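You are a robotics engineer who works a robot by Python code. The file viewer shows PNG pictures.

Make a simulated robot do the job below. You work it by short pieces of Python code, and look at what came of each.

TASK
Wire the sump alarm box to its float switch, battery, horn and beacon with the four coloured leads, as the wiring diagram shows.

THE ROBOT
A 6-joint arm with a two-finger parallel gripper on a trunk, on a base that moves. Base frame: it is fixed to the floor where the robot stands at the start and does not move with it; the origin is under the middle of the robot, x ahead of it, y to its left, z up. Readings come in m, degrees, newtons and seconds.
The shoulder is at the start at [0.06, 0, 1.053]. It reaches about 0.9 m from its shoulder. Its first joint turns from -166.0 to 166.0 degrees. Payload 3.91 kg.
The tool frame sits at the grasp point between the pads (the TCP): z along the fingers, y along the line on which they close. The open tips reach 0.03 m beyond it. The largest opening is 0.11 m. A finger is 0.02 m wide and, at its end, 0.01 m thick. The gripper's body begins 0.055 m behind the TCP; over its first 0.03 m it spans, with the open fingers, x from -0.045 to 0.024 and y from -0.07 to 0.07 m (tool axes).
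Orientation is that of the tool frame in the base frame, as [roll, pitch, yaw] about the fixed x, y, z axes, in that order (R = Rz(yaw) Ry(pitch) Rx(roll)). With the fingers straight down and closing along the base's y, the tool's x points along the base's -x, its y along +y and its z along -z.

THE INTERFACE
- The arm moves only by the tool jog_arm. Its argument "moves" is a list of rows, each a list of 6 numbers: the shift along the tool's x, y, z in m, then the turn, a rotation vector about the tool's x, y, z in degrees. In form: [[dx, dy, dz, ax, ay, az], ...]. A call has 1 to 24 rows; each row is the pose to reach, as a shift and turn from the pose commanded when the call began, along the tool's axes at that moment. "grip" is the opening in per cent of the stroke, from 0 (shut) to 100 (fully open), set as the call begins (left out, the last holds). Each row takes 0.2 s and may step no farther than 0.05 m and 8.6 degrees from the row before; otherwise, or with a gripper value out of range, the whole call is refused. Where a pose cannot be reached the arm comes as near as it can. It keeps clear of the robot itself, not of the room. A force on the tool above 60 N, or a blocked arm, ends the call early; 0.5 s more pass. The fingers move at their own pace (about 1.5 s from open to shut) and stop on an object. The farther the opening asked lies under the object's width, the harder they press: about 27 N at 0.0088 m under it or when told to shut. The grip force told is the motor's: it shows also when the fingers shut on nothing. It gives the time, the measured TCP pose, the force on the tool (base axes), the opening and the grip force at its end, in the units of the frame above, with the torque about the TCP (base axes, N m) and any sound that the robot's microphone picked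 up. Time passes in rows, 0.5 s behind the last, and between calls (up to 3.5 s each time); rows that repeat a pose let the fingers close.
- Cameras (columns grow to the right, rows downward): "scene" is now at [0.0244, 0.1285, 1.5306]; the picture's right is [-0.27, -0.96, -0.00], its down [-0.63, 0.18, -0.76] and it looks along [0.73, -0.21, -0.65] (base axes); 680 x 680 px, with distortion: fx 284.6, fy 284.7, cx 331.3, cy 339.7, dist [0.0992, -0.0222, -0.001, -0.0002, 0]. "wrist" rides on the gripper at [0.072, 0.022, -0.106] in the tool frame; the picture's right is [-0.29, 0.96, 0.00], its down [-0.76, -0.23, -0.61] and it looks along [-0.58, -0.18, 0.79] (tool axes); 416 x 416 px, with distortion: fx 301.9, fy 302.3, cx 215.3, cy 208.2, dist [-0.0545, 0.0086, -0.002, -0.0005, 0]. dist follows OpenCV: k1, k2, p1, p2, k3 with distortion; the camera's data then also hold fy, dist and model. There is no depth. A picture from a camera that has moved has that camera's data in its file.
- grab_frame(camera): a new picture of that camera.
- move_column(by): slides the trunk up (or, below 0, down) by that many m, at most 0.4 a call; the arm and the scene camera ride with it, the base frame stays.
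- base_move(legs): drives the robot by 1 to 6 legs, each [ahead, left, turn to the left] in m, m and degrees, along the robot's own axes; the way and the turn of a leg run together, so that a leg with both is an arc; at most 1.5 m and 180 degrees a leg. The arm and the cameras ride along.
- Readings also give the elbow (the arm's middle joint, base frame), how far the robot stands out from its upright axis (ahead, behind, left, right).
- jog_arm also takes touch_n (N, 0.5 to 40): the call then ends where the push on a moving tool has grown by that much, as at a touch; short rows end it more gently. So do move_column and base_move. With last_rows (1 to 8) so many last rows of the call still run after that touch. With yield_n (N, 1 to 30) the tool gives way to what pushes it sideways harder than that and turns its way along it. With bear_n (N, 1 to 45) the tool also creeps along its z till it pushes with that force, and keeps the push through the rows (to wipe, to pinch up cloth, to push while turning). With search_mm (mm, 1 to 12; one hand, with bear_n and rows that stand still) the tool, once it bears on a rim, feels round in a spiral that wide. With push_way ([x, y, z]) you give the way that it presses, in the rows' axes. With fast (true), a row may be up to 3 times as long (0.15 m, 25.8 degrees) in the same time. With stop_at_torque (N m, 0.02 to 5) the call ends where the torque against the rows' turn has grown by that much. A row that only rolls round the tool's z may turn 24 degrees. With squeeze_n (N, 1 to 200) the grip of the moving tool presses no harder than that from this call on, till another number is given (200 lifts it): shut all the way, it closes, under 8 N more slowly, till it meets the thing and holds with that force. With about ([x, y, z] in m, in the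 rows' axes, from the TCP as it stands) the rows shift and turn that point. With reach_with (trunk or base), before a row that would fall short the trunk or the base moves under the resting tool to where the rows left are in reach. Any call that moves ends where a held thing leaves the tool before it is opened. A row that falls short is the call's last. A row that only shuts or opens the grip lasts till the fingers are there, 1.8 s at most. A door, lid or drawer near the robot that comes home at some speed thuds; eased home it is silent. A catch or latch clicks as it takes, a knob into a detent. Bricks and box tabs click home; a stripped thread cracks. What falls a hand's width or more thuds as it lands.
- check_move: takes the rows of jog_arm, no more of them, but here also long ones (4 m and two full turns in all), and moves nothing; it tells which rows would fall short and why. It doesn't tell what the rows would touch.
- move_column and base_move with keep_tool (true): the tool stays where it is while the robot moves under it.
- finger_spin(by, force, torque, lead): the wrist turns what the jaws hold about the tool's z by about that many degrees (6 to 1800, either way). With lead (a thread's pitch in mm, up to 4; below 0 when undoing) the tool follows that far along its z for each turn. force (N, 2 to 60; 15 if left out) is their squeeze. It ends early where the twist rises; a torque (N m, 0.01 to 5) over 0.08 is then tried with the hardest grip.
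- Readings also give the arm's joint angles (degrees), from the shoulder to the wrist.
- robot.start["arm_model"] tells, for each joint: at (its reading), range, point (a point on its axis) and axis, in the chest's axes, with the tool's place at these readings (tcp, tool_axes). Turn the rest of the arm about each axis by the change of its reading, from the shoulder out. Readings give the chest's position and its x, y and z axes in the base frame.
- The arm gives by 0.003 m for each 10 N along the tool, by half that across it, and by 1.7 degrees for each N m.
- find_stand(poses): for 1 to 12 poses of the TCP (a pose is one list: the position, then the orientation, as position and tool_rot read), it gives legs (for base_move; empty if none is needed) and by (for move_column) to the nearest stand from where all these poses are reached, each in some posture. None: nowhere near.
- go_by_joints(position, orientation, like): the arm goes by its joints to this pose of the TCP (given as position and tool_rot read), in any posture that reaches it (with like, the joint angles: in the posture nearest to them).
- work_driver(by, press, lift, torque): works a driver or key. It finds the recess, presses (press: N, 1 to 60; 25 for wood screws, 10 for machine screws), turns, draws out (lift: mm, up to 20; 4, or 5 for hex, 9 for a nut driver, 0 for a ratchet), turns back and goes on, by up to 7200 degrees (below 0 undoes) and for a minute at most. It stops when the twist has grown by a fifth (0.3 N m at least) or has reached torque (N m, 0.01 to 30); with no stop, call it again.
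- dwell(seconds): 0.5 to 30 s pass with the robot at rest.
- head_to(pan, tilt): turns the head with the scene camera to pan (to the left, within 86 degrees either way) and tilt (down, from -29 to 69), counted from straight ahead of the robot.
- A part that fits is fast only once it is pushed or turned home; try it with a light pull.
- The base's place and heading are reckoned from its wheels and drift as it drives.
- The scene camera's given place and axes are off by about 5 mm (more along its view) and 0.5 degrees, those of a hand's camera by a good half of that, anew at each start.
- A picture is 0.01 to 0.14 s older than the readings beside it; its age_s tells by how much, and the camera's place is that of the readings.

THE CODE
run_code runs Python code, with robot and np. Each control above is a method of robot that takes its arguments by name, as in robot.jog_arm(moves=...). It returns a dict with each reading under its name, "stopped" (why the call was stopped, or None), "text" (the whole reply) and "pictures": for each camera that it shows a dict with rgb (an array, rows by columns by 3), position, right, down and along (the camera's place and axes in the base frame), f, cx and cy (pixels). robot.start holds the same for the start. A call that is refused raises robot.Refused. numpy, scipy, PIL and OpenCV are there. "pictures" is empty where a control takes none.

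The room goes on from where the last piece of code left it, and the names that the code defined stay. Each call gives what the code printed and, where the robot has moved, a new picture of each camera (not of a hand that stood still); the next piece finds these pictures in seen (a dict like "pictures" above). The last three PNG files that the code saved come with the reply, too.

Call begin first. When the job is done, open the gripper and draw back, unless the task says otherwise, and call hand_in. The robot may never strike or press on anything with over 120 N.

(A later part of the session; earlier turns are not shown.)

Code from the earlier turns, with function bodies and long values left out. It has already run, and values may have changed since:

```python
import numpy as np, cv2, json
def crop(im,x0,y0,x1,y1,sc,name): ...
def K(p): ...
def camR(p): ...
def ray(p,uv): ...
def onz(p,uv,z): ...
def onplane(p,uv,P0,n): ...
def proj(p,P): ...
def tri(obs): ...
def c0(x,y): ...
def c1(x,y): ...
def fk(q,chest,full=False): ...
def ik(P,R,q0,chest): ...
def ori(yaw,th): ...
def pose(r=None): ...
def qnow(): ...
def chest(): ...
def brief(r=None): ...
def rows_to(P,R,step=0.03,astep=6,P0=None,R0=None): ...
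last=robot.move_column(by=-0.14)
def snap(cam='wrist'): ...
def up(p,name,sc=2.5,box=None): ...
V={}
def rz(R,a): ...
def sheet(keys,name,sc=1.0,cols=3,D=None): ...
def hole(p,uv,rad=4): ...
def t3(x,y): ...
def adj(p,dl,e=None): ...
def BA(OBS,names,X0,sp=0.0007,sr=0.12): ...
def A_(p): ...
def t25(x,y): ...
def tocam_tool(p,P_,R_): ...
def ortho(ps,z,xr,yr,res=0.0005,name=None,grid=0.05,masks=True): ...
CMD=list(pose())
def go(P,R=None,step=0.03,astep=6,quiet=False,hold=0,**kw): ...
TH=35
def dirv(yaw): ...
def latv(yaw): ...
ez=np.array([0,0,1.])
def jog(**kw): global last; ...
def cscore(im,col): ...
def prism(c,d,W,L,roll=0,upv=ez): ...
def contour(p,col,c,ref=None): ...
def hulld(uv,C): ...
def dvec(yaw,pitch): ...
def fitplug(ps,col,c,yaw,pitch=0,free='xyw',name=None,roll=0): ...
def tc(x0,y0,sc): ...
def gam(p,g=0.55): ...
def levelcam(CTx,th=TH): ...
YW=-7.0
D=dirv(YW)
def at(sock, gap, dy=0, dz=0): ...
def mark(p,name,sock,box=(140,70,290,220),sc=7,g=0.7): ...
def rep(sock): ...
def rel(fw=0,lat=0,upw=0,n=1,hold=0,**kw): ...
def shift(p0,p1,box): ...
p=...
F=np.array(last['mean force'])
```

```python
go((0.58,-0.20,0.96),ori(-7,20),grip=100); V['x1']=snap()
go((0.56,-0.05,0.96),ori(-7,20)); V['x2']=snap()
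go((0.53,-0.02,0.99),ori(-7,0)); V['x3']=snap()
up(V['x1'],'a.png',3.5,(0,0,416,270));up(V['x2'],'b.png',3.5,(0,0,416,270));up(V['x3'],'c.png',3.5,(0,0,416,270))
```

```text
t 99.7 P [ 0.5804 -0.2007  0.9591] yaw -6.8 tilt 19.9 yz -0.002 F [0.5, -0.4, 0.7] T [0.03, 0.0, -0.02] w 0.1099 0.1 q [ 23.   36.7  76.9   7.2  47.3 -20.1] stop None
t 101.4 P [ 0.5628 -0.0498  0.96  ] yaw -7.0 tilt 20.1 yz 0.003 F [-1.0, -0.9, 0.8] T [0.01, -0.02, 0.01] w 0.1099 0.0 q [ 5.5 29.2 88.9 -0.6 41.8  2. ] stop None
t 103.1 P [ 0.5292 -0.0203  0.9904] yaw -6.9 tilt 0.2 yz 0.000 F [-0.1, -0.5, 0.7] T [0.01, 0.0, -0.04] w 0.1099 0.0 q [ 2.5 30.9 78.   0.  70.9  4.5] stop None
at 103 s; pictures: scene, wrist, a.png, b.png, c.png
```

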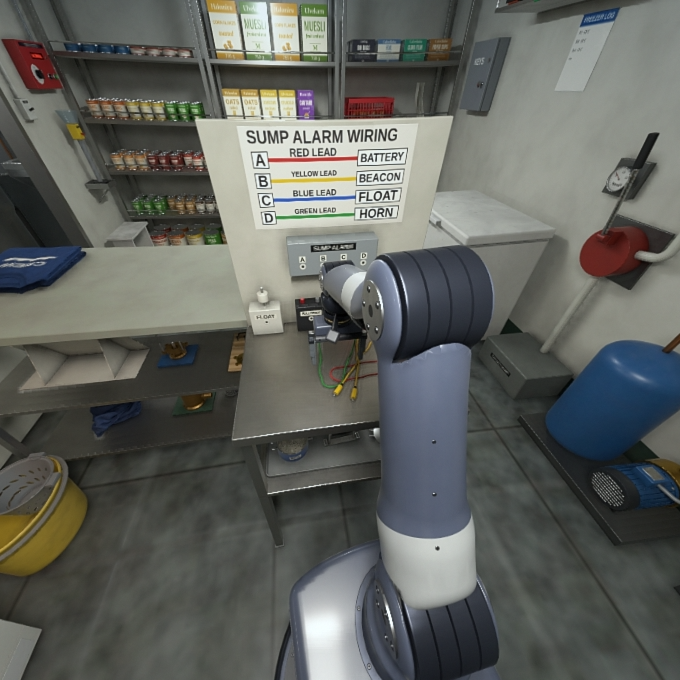

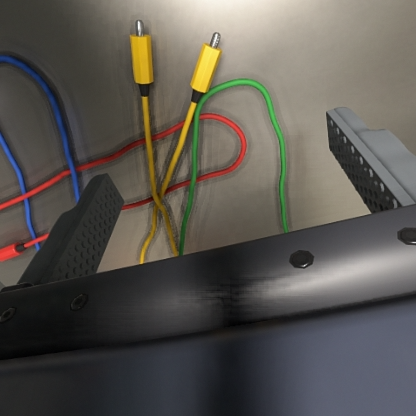

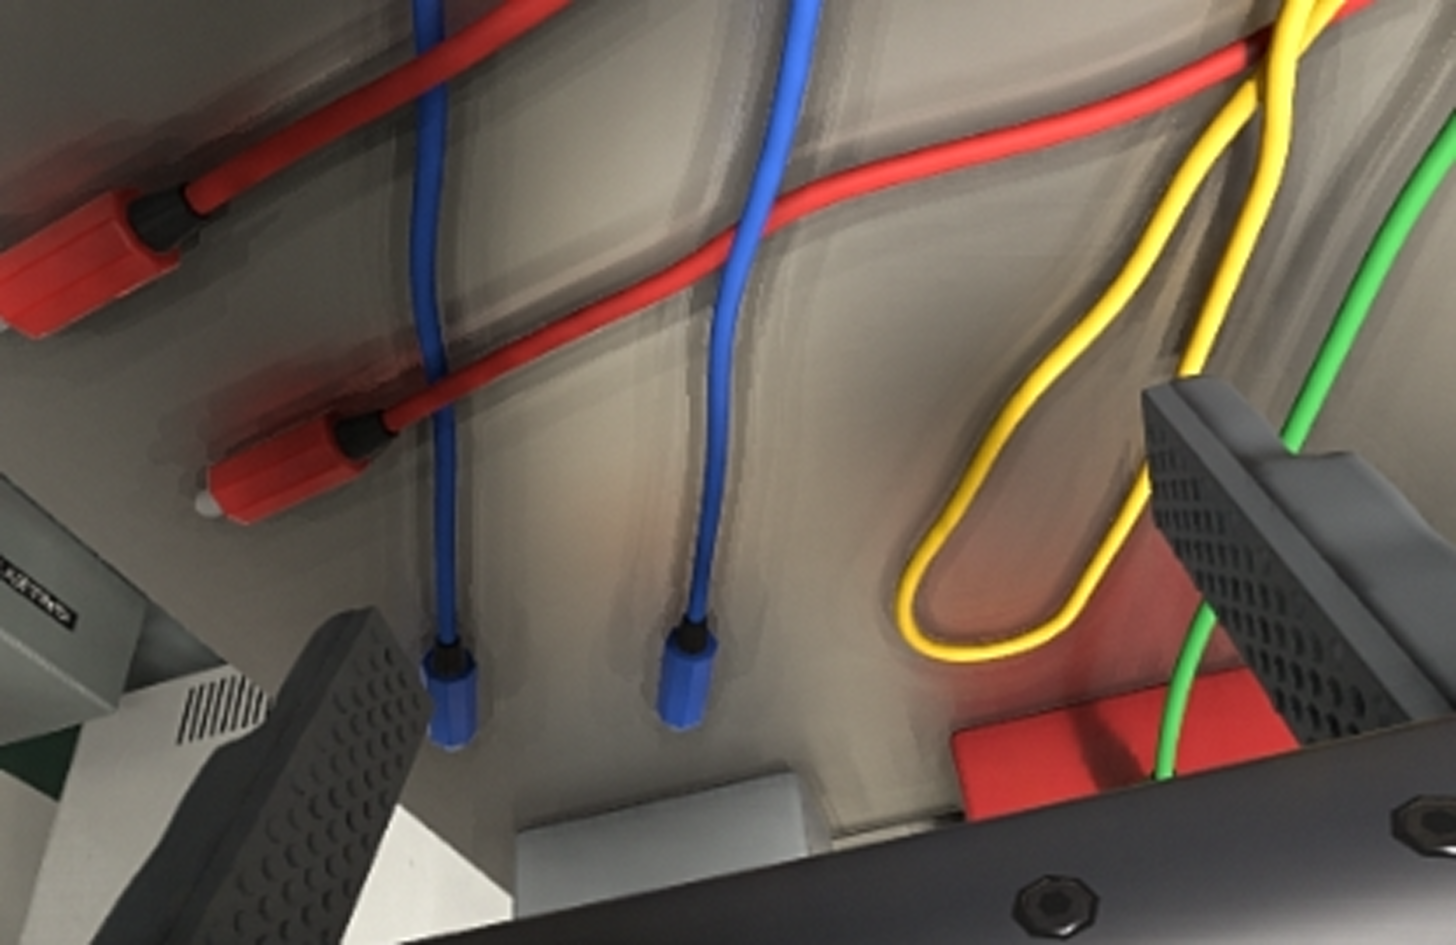

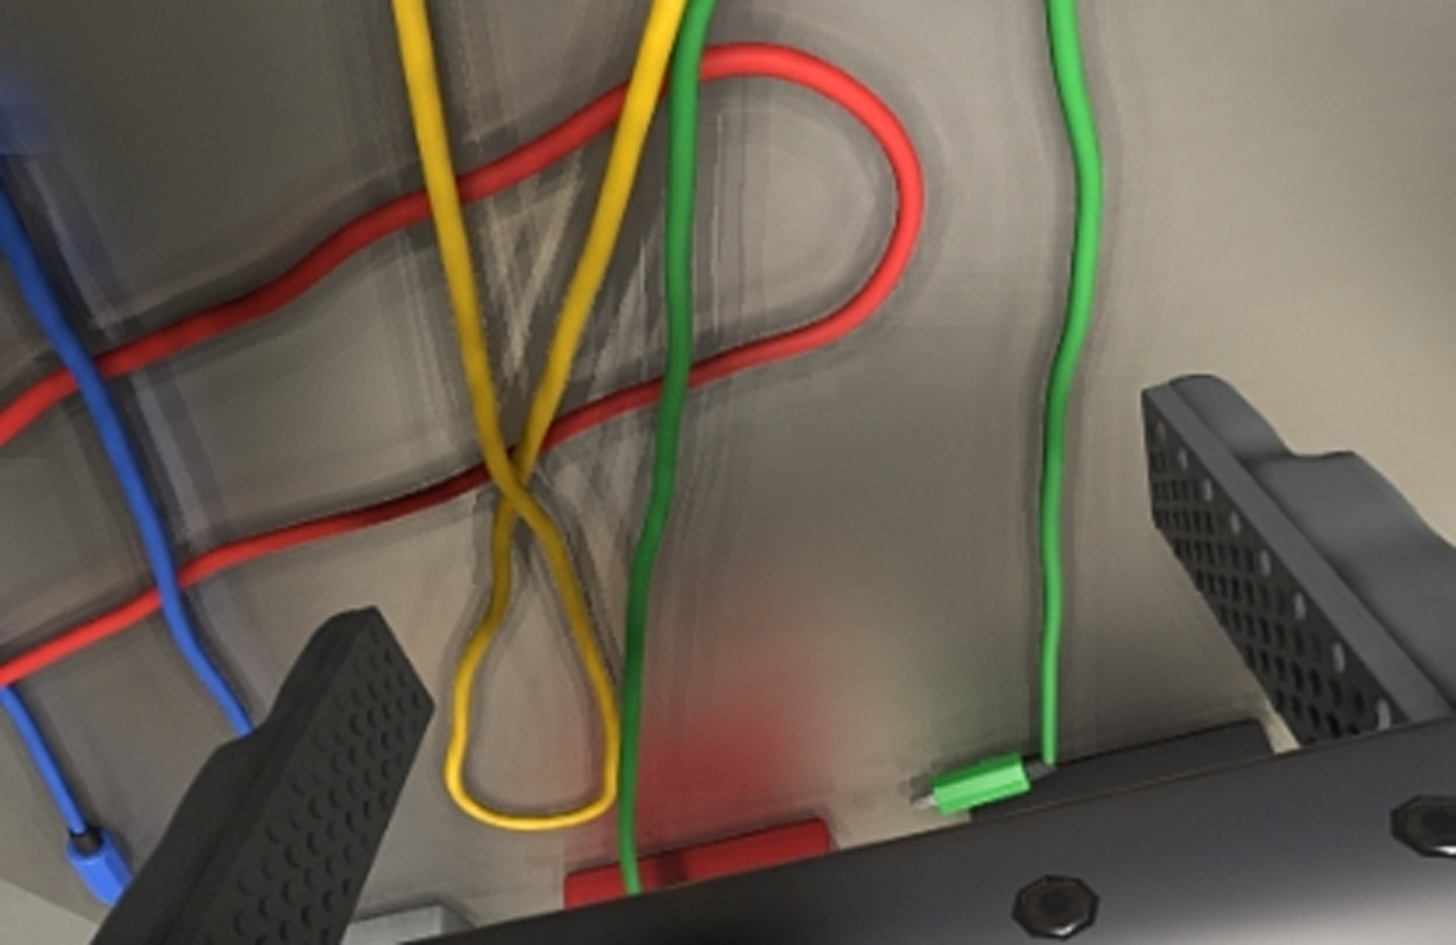

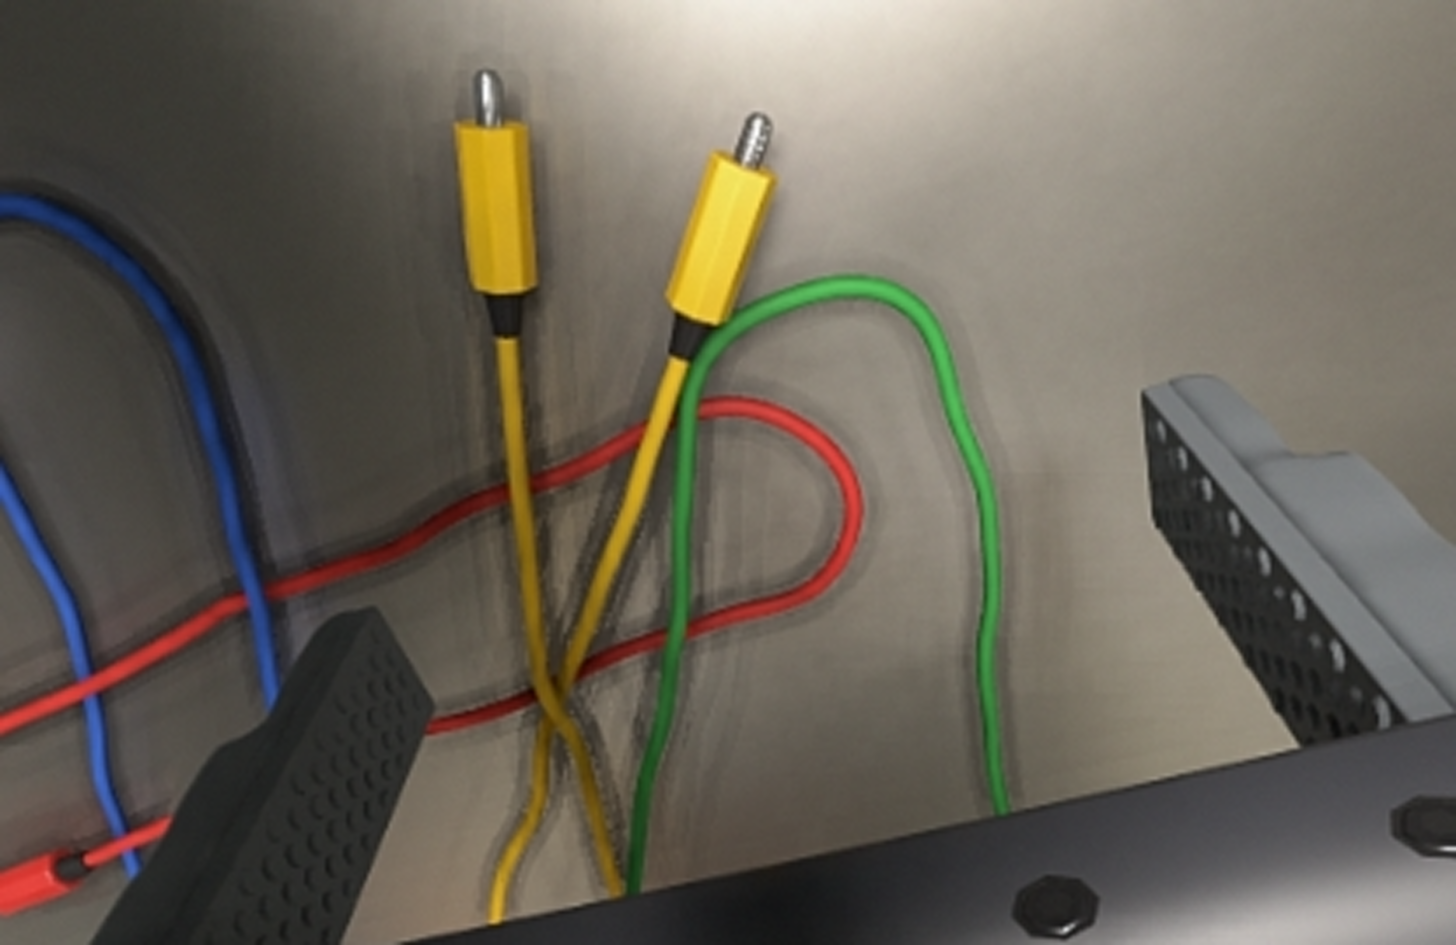

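```python
go((0.70,-0.012,0.96),ori(-9,15),grip=20); V['x4']=snap()
ortho([A_(V['x4'])],0.864,(0.60,0.82),(-0.12,0.08),res=0.00025,name='a.png',grid=0.02,masks=False);
```

```text
t 104.9 P [ 0.7004 -0.0133  0.9585] yaw -9.2 tilt 15.1 yz 0.005 F [-0.3, 0.0, 0.2] T [0.02, -0.02, -0.02] w 0.022 0.1 q [ 0.6 50.8 51.4 -2.3 62.7  9.5] stop None
at 105 s; pictures: scene, wrist, a.png
```

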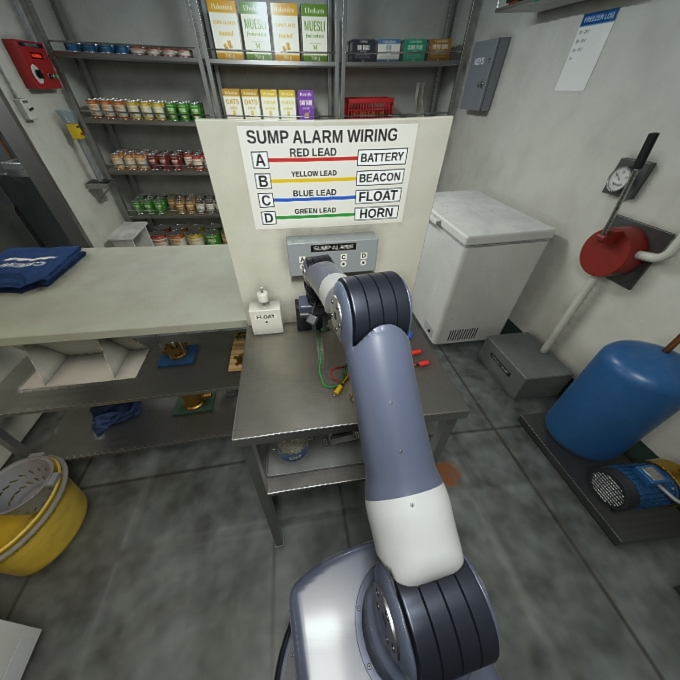

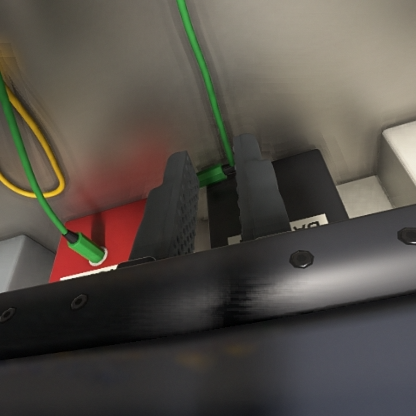

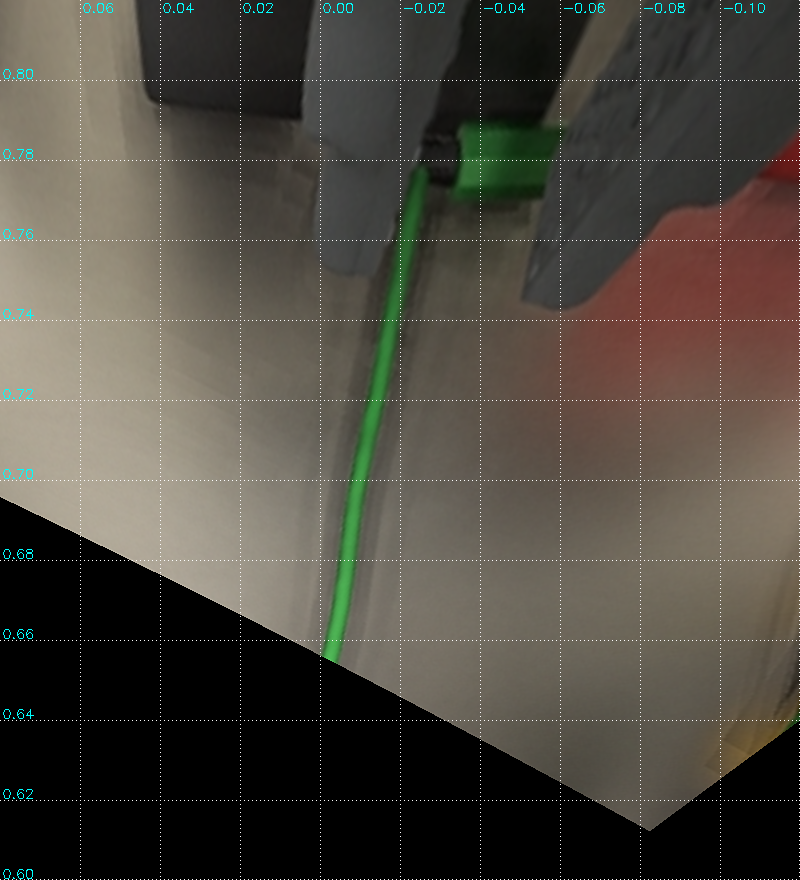

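```python
go((0.718,-0.0135,0.902),ori(-11,15),step=0.012)
go((0.718,-0.0135,0.886),ori(-11,15),step=0.0008,touch_n=3)
go(CMD[0]+ez*0.0004,quiet=True)
jog(moves=[[0]*6]*5,grip=0); brief(); V['x5']=snap()
go(CMD[0]+ez*0.008,step=0.004)
go(CMD[0]+np.array([-0.02,0.002,0]),step=0.004); V['x6']=snap()
up(gam(V['x5'],.7),'a.png',4,(60,40,360,270));up(gam(V['x6'],.7),'b.png',4,(60,40,360,270))
```

```text
t 106.5 P [ 0.72   -0.0135  0.9014] yaw -11.0 tilt 15.2 yz 0.000 F [-0.1, 0.1, 0.4] T [0.0, 0.04, -0.02] w 0.022 0.0 q [ 0.3 57.7 48.8 -3.3 58.5 12.1] stop None
t 110.4 P [ 0.7189 -0.0138  0.8911] yaw -10.9 tilt 15.2 yz 0.000 F [-0.7, -0.4, -0.4] T [-0.01, -0.04, -0.03] w 0.022 0.1 q [ 0.4 58.3 49.5 -3.3 57.3 12.1] stop stopped in row 17: the force on the tool changed by as much as was asked; the commanded pose now lies on the row's line, as far along as the tool got
t 112.2 P [ 0.7191 -0.0154  0.8928] yaw -10.9 tilt 15.1 yz 0.000 F [-0.4, 1.3, -0.3] T [0.01, -0.02, -0.02] w 0.0031 27.0 q [ 0.4 58.3 49.3 -3.3 57.5 12. ] stop None
t 113.3 P [ 0.7182 -0.0142  0.9   ] yaw -10.9 tilt 15.1 yz 0.000 F [0.5, 0.6, -0.2] T [-0.03, -0.02, -0.03] w 0.0031 27.4 q [ 0.3 57.8 48.9 -3.3 58.5 12.1] stop None
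t 114.7 P [ 0.6983 -0.0111  0.9002] yaw -10.9 tilt 15.2 yz 0.000 F [0.7, -0.7, 0.5] T [0.01, 0.0, 0.01] w 0.0031 26.9 q [ 0.2 54.5 55.2 -3.5 55.4 12.5] stop None
at 115 s; pictures: scene, wrist, a.png, b.png
```

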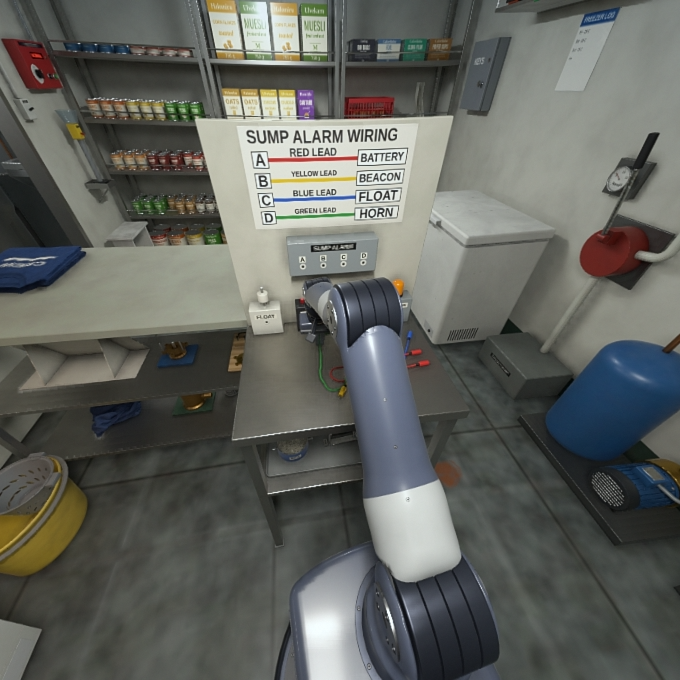

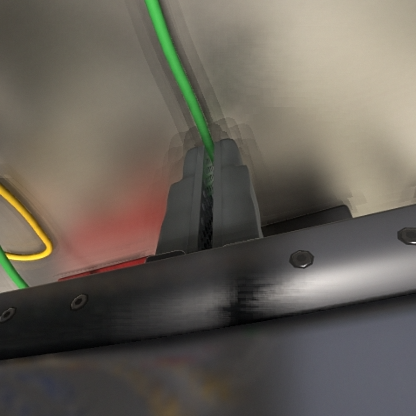

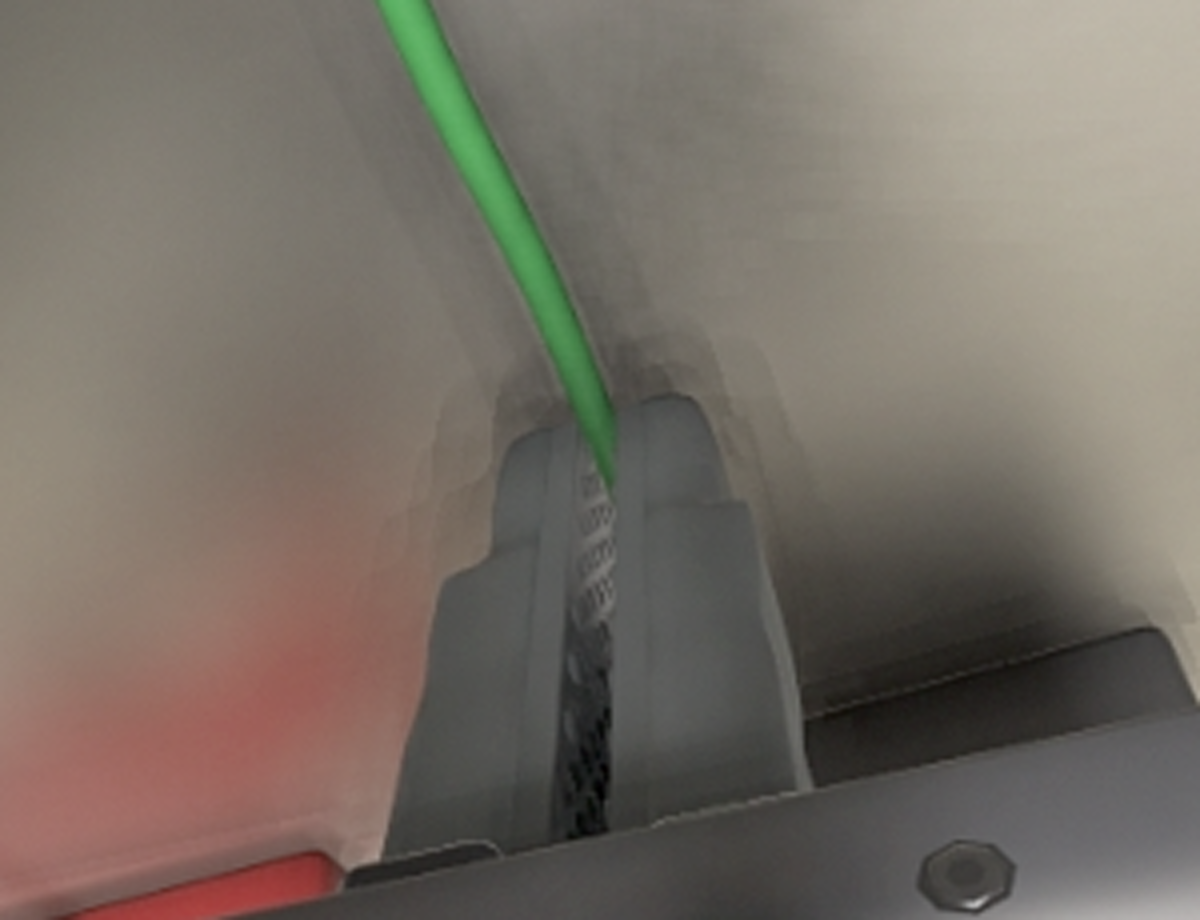

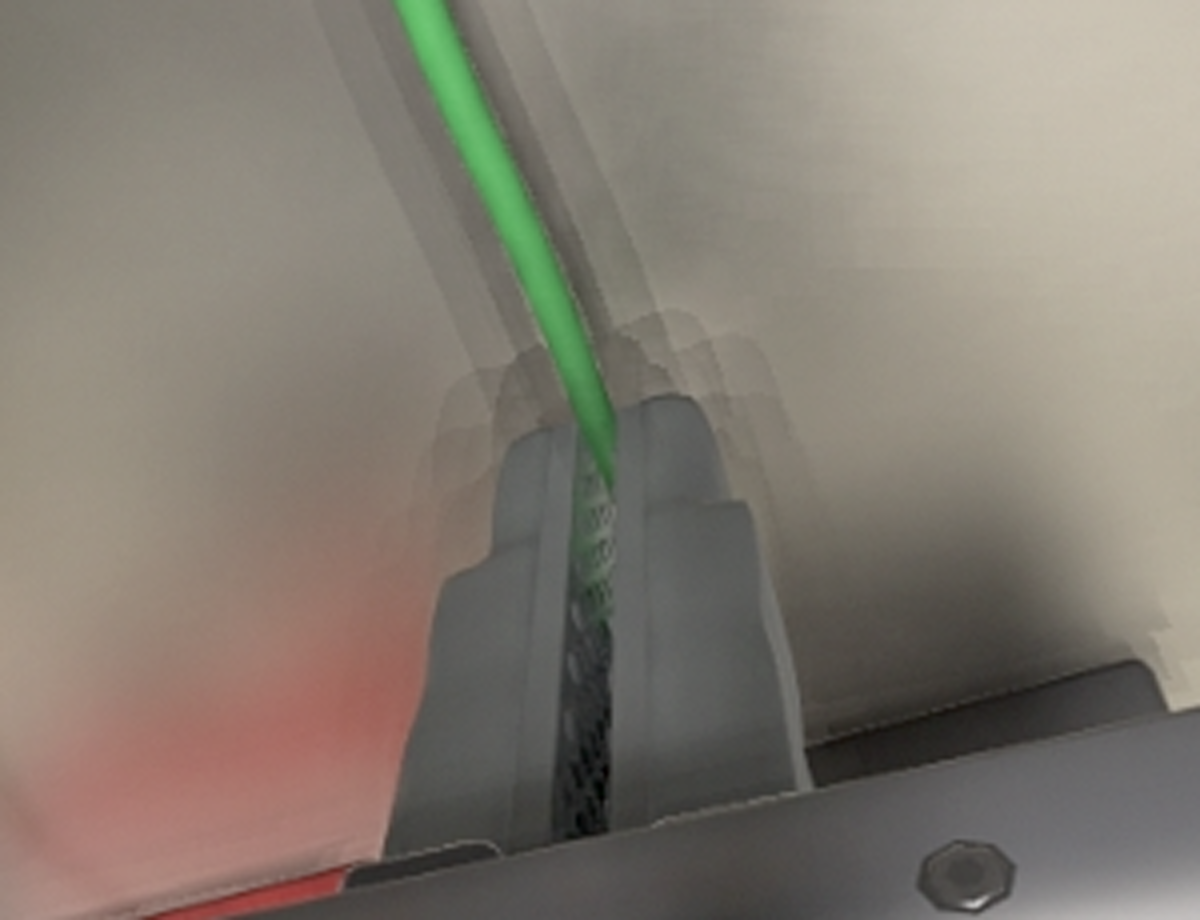

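```python
go((0.665,-0.018,0.900),ori(-14,15),step=0.005)
go((0.650,-0.040,0.900),ori(-18,15),step=0.005)
p=snap('scene'); up(p,'b.png',8,(260,285,400,420))
go((0.650,-0.040,0.894),ori(-18,15),step=0.003)
jog(moves=[[0]*6]*3,grip=20)
go((0.650,-0.040,0.95),ori(-18,15),step=0.015)
def survey(spots,name='a.png',xr=(0.38,0.84),yr=(-0.40,0.26),z=1.08):
    ps=[]
    for x,y in spots:
        go((x,y,z),ori(YW,0),grip=100,quiet=True,step=0.04); ps.append(snap())
    ortho([A_(p) for p in ps],0.866,xr,yr,name=name); return ps
U=survey([(0.65,-0.05),(0.52,-0.05)],xr=(0.38,0.84),yr=(-0.36,0.2))
```

```text
t 117.1 P [ 0.665  -0.0179  0.8995] yaw -14.0 tilt 15.0 yz -0.002 F [0.1, 0.1, -0.4] T [0.02, 0.0, 0.03] w 0.0031 27.3 q [ 0.5 49.6 64.4 -4.6 51.4 15.9] stop None
t 118.8 P [ 0.6511 -0.0391  0.9014] yaw -17.8 tilt 14.6 yz 0.003 F [-0.7, -0.3, -0.1] T [-0.01, -0.03, 0.03] w 0.0031 26.9 q [ 2.6 47.9 67.6 -4.7 50.3 17.9] stop None
t 120.8 P [ 0.6507 -0.039   0.8934] yaw -18.3 tilt 14.9 yz 0.002 F [-0.4, -0.1, 0.3] T [0.02, 0.0, 0.01] w 0.0031 27.3 q [ 2.6 48.3 68.2 -5.2 49.1 18.6] stop None
t 123.8 P [ 0.6504 -0.0393  0.9509] yaw -18.3 tilt 14.9 yz 0.002 F [0.1, 0.0, -0.3] T [0.03, 0.0, 0.0] w 0.0219 0.1 q [ 2.4 44.  64.9 -4.7 56.8 18. ] stop None
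at 127 s; pictures: scene, wrist, b.png, a.png
```

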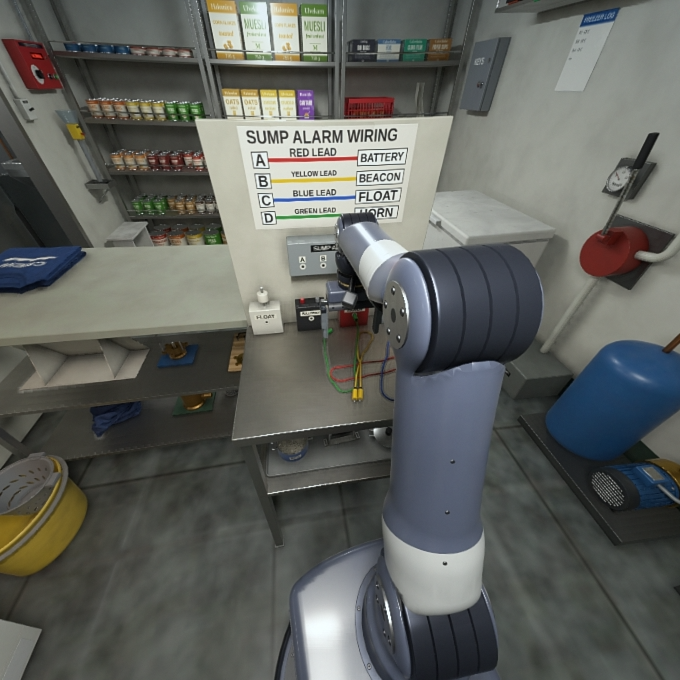

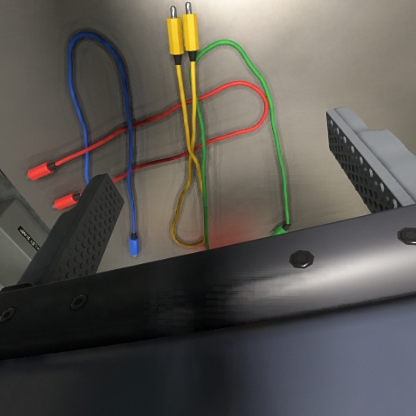

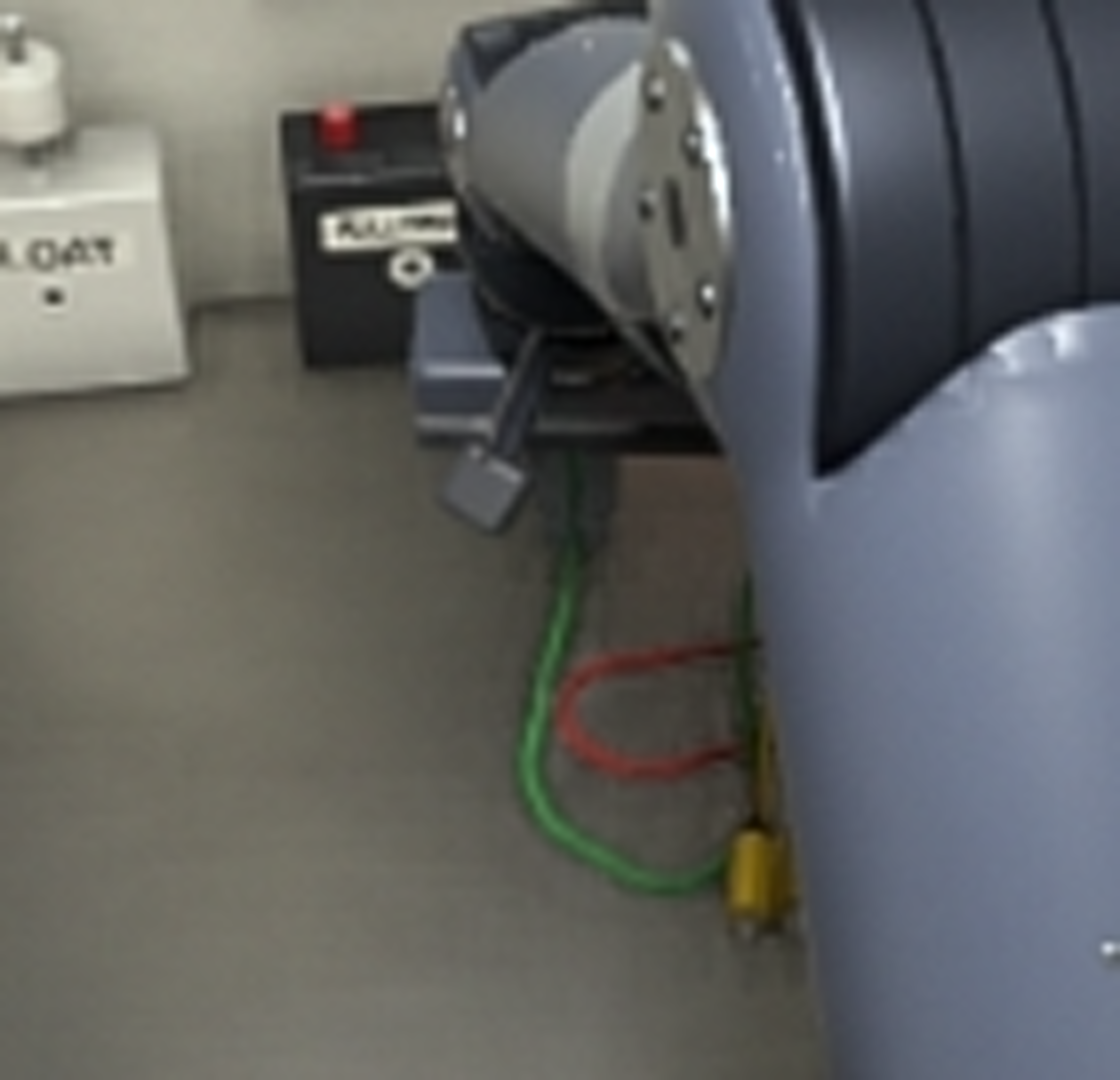

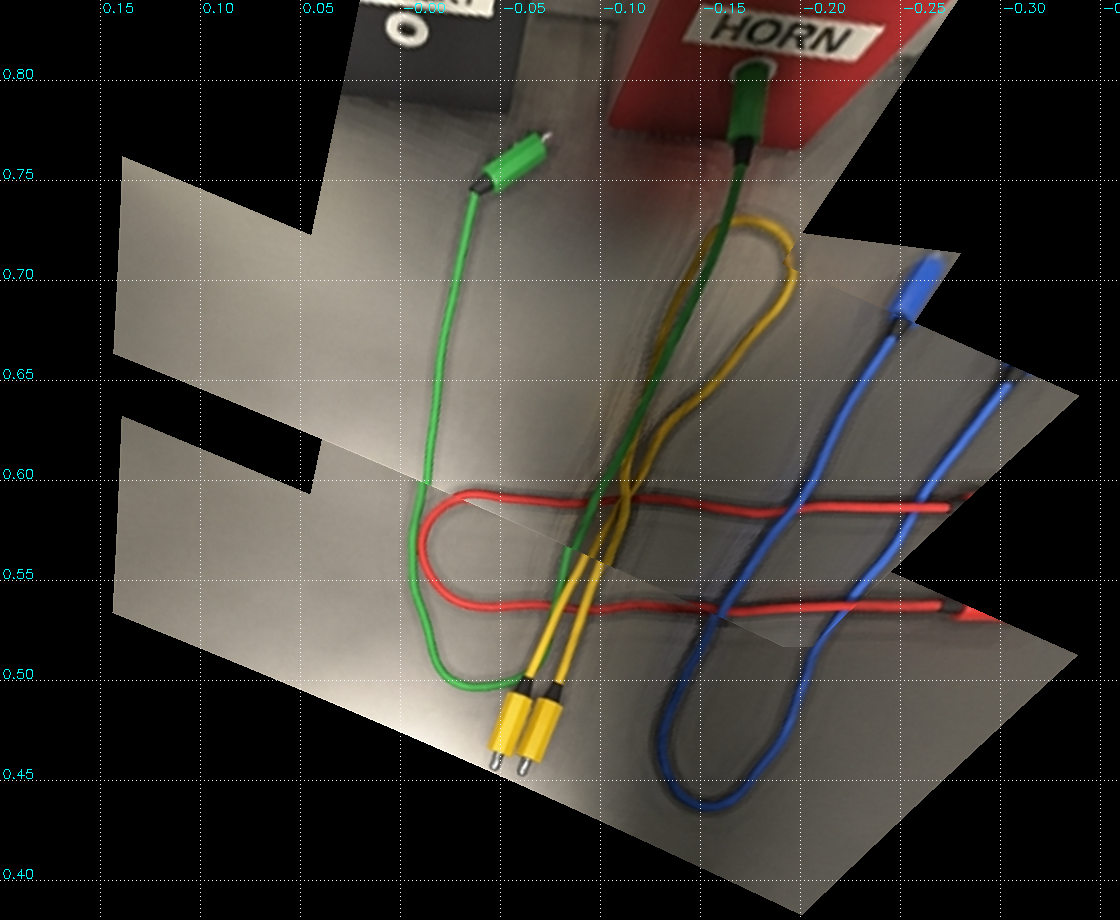

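```python
go((0.56,-0.22,1.03),ori(-50,20),grip=68)
go((0.5615,-0.283,0.97),ori(-90,30)); V['r0']=snap()
PW=0.012;ZP=0.868
cr1,wr1,_=fitplug([A_(V['r0'])],'r',np.array([0.586,-0.295,ZP]),-90,free='xyw',roll=20,name='b.png')
cr2,wr2,_=fitplug([A_(V['r0'])],'r',np.array([0.5365,-0.293,ZP]),-90,free='xyw',roll=20,name='c.png')
ortho([A_(V['r0'])],0.868,(0.48,0.68),(-0.36,-0.2),res=0.00025,name='a.png',grid=0.02,masks=False);
```

```text
t 128.9 P [ 0.5594 -0.2191  1.0292] yaw -50.2 tilt 20.2 yz 0.002 F [-0.3, -0.2, -0.2] T [0.0, 0.02, -0.01] w 0.0749 0.1 q [ 20.1  31.2  72.3 -11.4  59.3  34.5] stop None
t 130.7 P [ 0.5614 -0.2828  0.9704] yaw -90.0 tilt 30.3 yz 0.003 F [0.1, 0.7, -0.1] T [-0.03, -0.01, -0.01] w 0.0749 0.1 q [ 19.8  42.9  67.2 -32.2  62.7  83.6] stop None
{'x': 588.08, 'y': -293.33, 'z': 868.0, 'w': -89.17, 'p': 0.0, 'W': 12.0, 'L': 30.0, 'r': 20.0} med 0.42 p90 1.05
{'x': 538.16, 'y': -291.76, 'z': 868.0, 'w': -90.18, 'p': 0.0, 'W': 12.0, 'L': 30.0, 'r': 20.0} med 0.5 p90 2.26
at 131 s; pictures: scene, wrist, b.png, c.png, a.png
```

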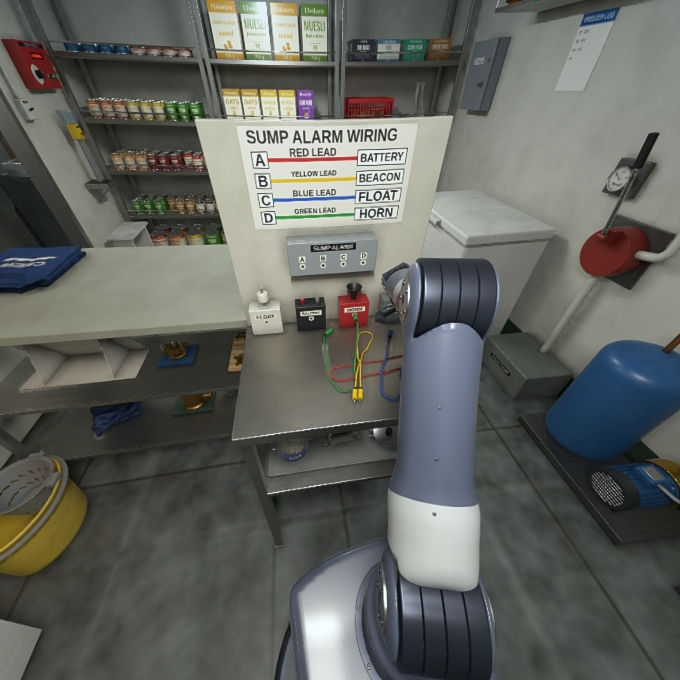

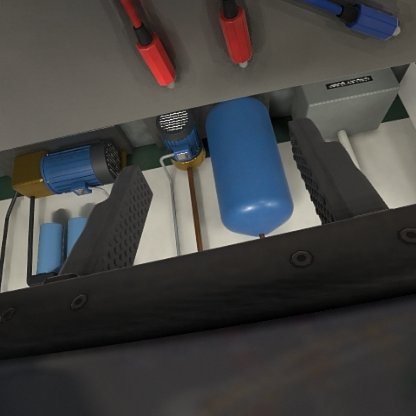

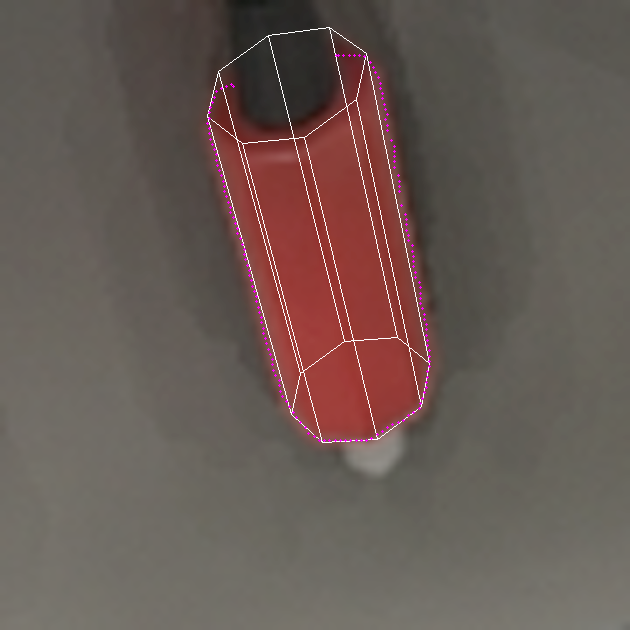

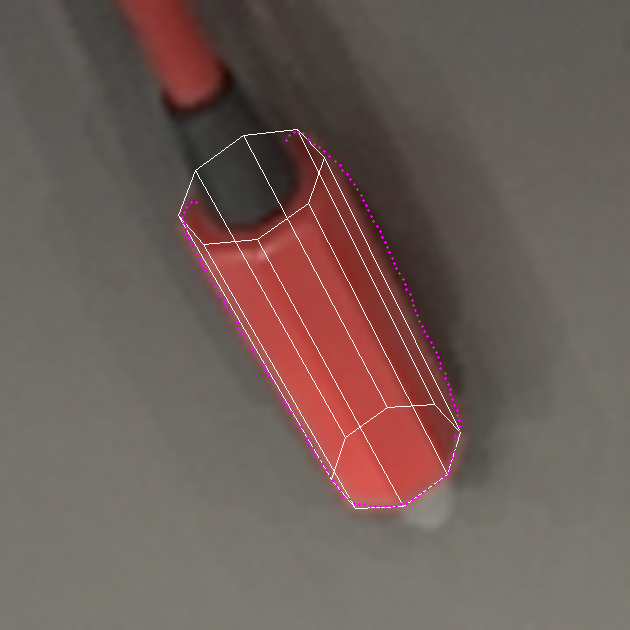

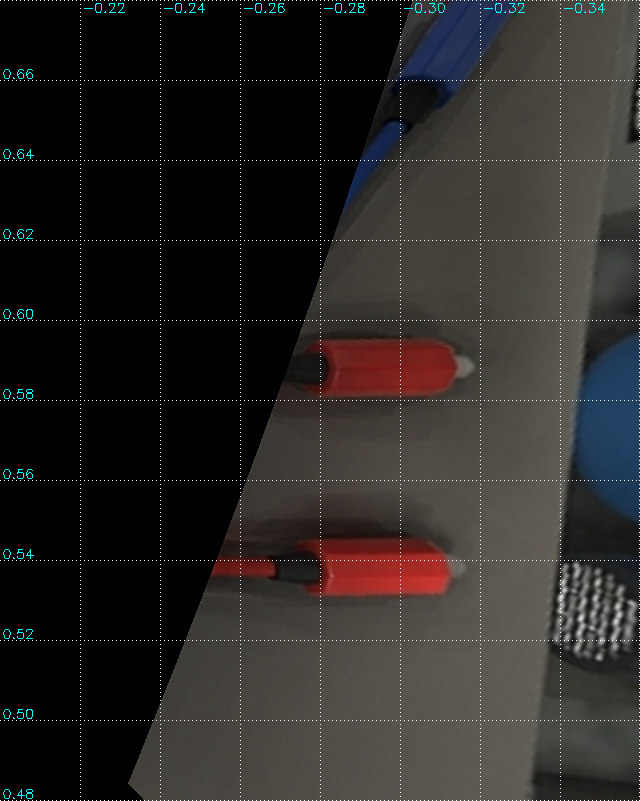

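```python
go((0.563,-0.284,0.91),ori(-90,30),step=0.015)
go((0.563,-0.284,0.8925),ori(-90,30),step=0.003,touch_n=4)
V['r1']=snap()
for g in (56,46,36,28): jog(moves=[[0]*6]*2,grip=g)
brief(); V['r2']=snap()
jog(moves=[[0]*6]*5,grip=0,squeeze_n=10); brief(); V['r3']=snap()
sheet(['r1','r2','r3'],'a.png',sc=1.6,cols=2)
```

```text
t 132.1 P [ 0.5619 -0.2849  0.9089] yaw -89.9 tilt 30.3 yz 0.002 F [0.0, -0.1, 0.2] T [0.02, 0.03, 0.0] w 0.0749 0.0 q [ 19.8  47.8  70.1 -34.8  56.1  88.5] stop None
t 133.7 P [ 0.5631 -0.2847  0.8927] yaw -89.9 tilt 30.3 yz 0.002 F [-0.1, -0.6, -0.4] T [0.03, -0.03, 0.03] w 0.0749 0.1 q [ 19.9  49.4  70.6 -35.7  54.3  90. ] stop None
t 136.9 P [ 0.5625 -0.2849  0.8931] yaw -89.9 tilt 30.0 yz 0.002 F [-0.4, 0.0, -0.3] T [0.02, 0.01, -0.01] w 0.0312 0.0 q [ 20.   49.4  70.5 -35.2  54.4  89.5] stop None
t 142.9 P [ 0.562  -0.2846  0.8935] yaw -89.9 tilt 29.9 yz -0.002 F [-0.5, -0.8, 0.3] T [0.0, -0.04, -0.02] w 0.0274 8.1 q [ 19.9  49.3  70.5 -35.1  54.7  89.3] stop None
at 144 s; pictures: scene, wrist, a.png
```

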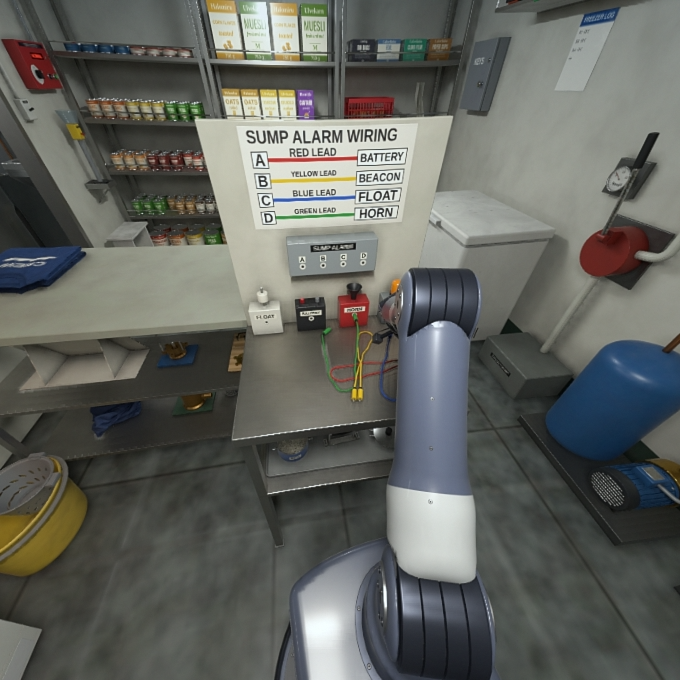

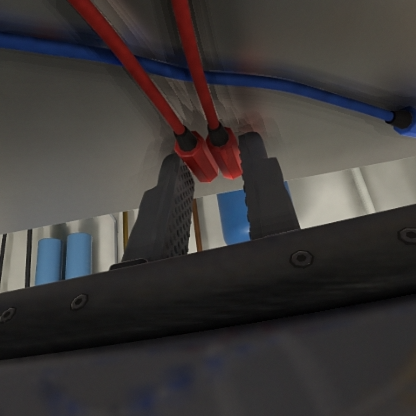

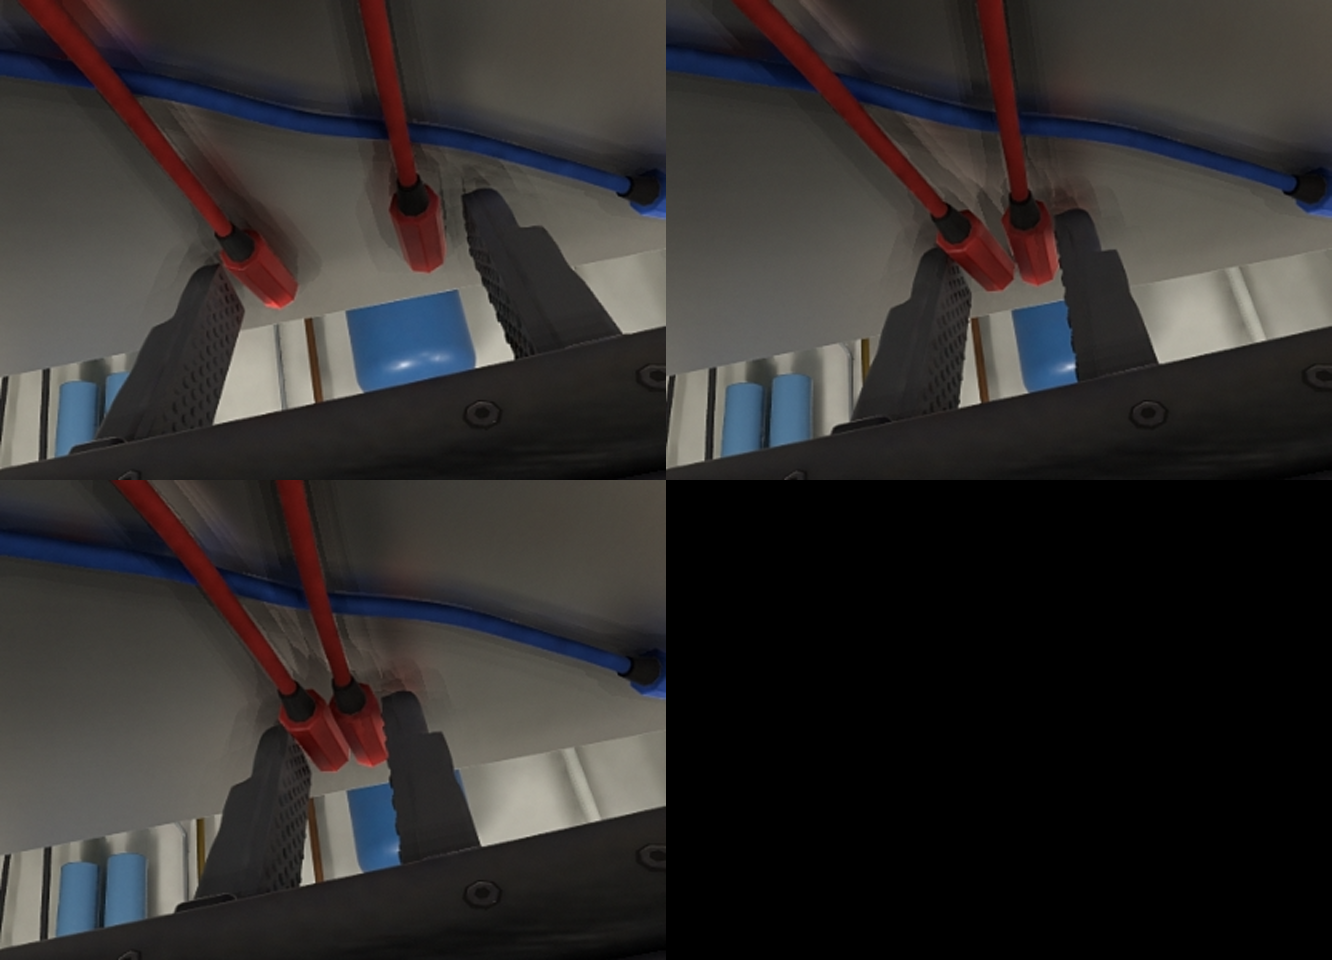

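```python
go((0.563,-0.284,0.898),ori(-90,30),step=0.002)
go((0.563,-0.38,0.900),ori(-90,30),step=0.005)
p=snap('scene'); up(p,'a.png',7,(300,300,460,430))
go((0.563,-0.49,0.905),ori(-90,30),step=0.005)
p=snap('scene'); up(p,'b.png',7,(300,300,460,430))
```

```text
t 146.5 P [ 0.562  -0.2848  0.8979] yaw -90.0 tilt 30.0 yz -0.005 F [-0.2, -0.4, -0.6] T [0.0, -0.03, 0.0] w 0.0274 8.4 q [ 19.9  49.1  70.  -34.9  55.4  88.8] stop None
t 151.3 P [ 0.5627 -0.3797  0.8996] yaw -89.9 tilt 29.8 yz -0.002 F [0.2, 1.1, -0.9] T [0.03, -0.05, 0.01] w 0.0274 8.1 q [ 29.   54.2  59.5 -32.   55.2  77. ] stop None
t 157.7 P [ 0.5618 -0.4913  0.9055] yaw -90.0 tilt 30.0 yz -0.000 F [0.2, 0.8, 0.0] T [-0.03, 0.02, 0.05] w 0.0274 7.8 q [ 37.7  64.1  39.4 -27.2  60.1  62.6] stop None
at 158 s; pictures: scene, wrist, a.png, b.png
```

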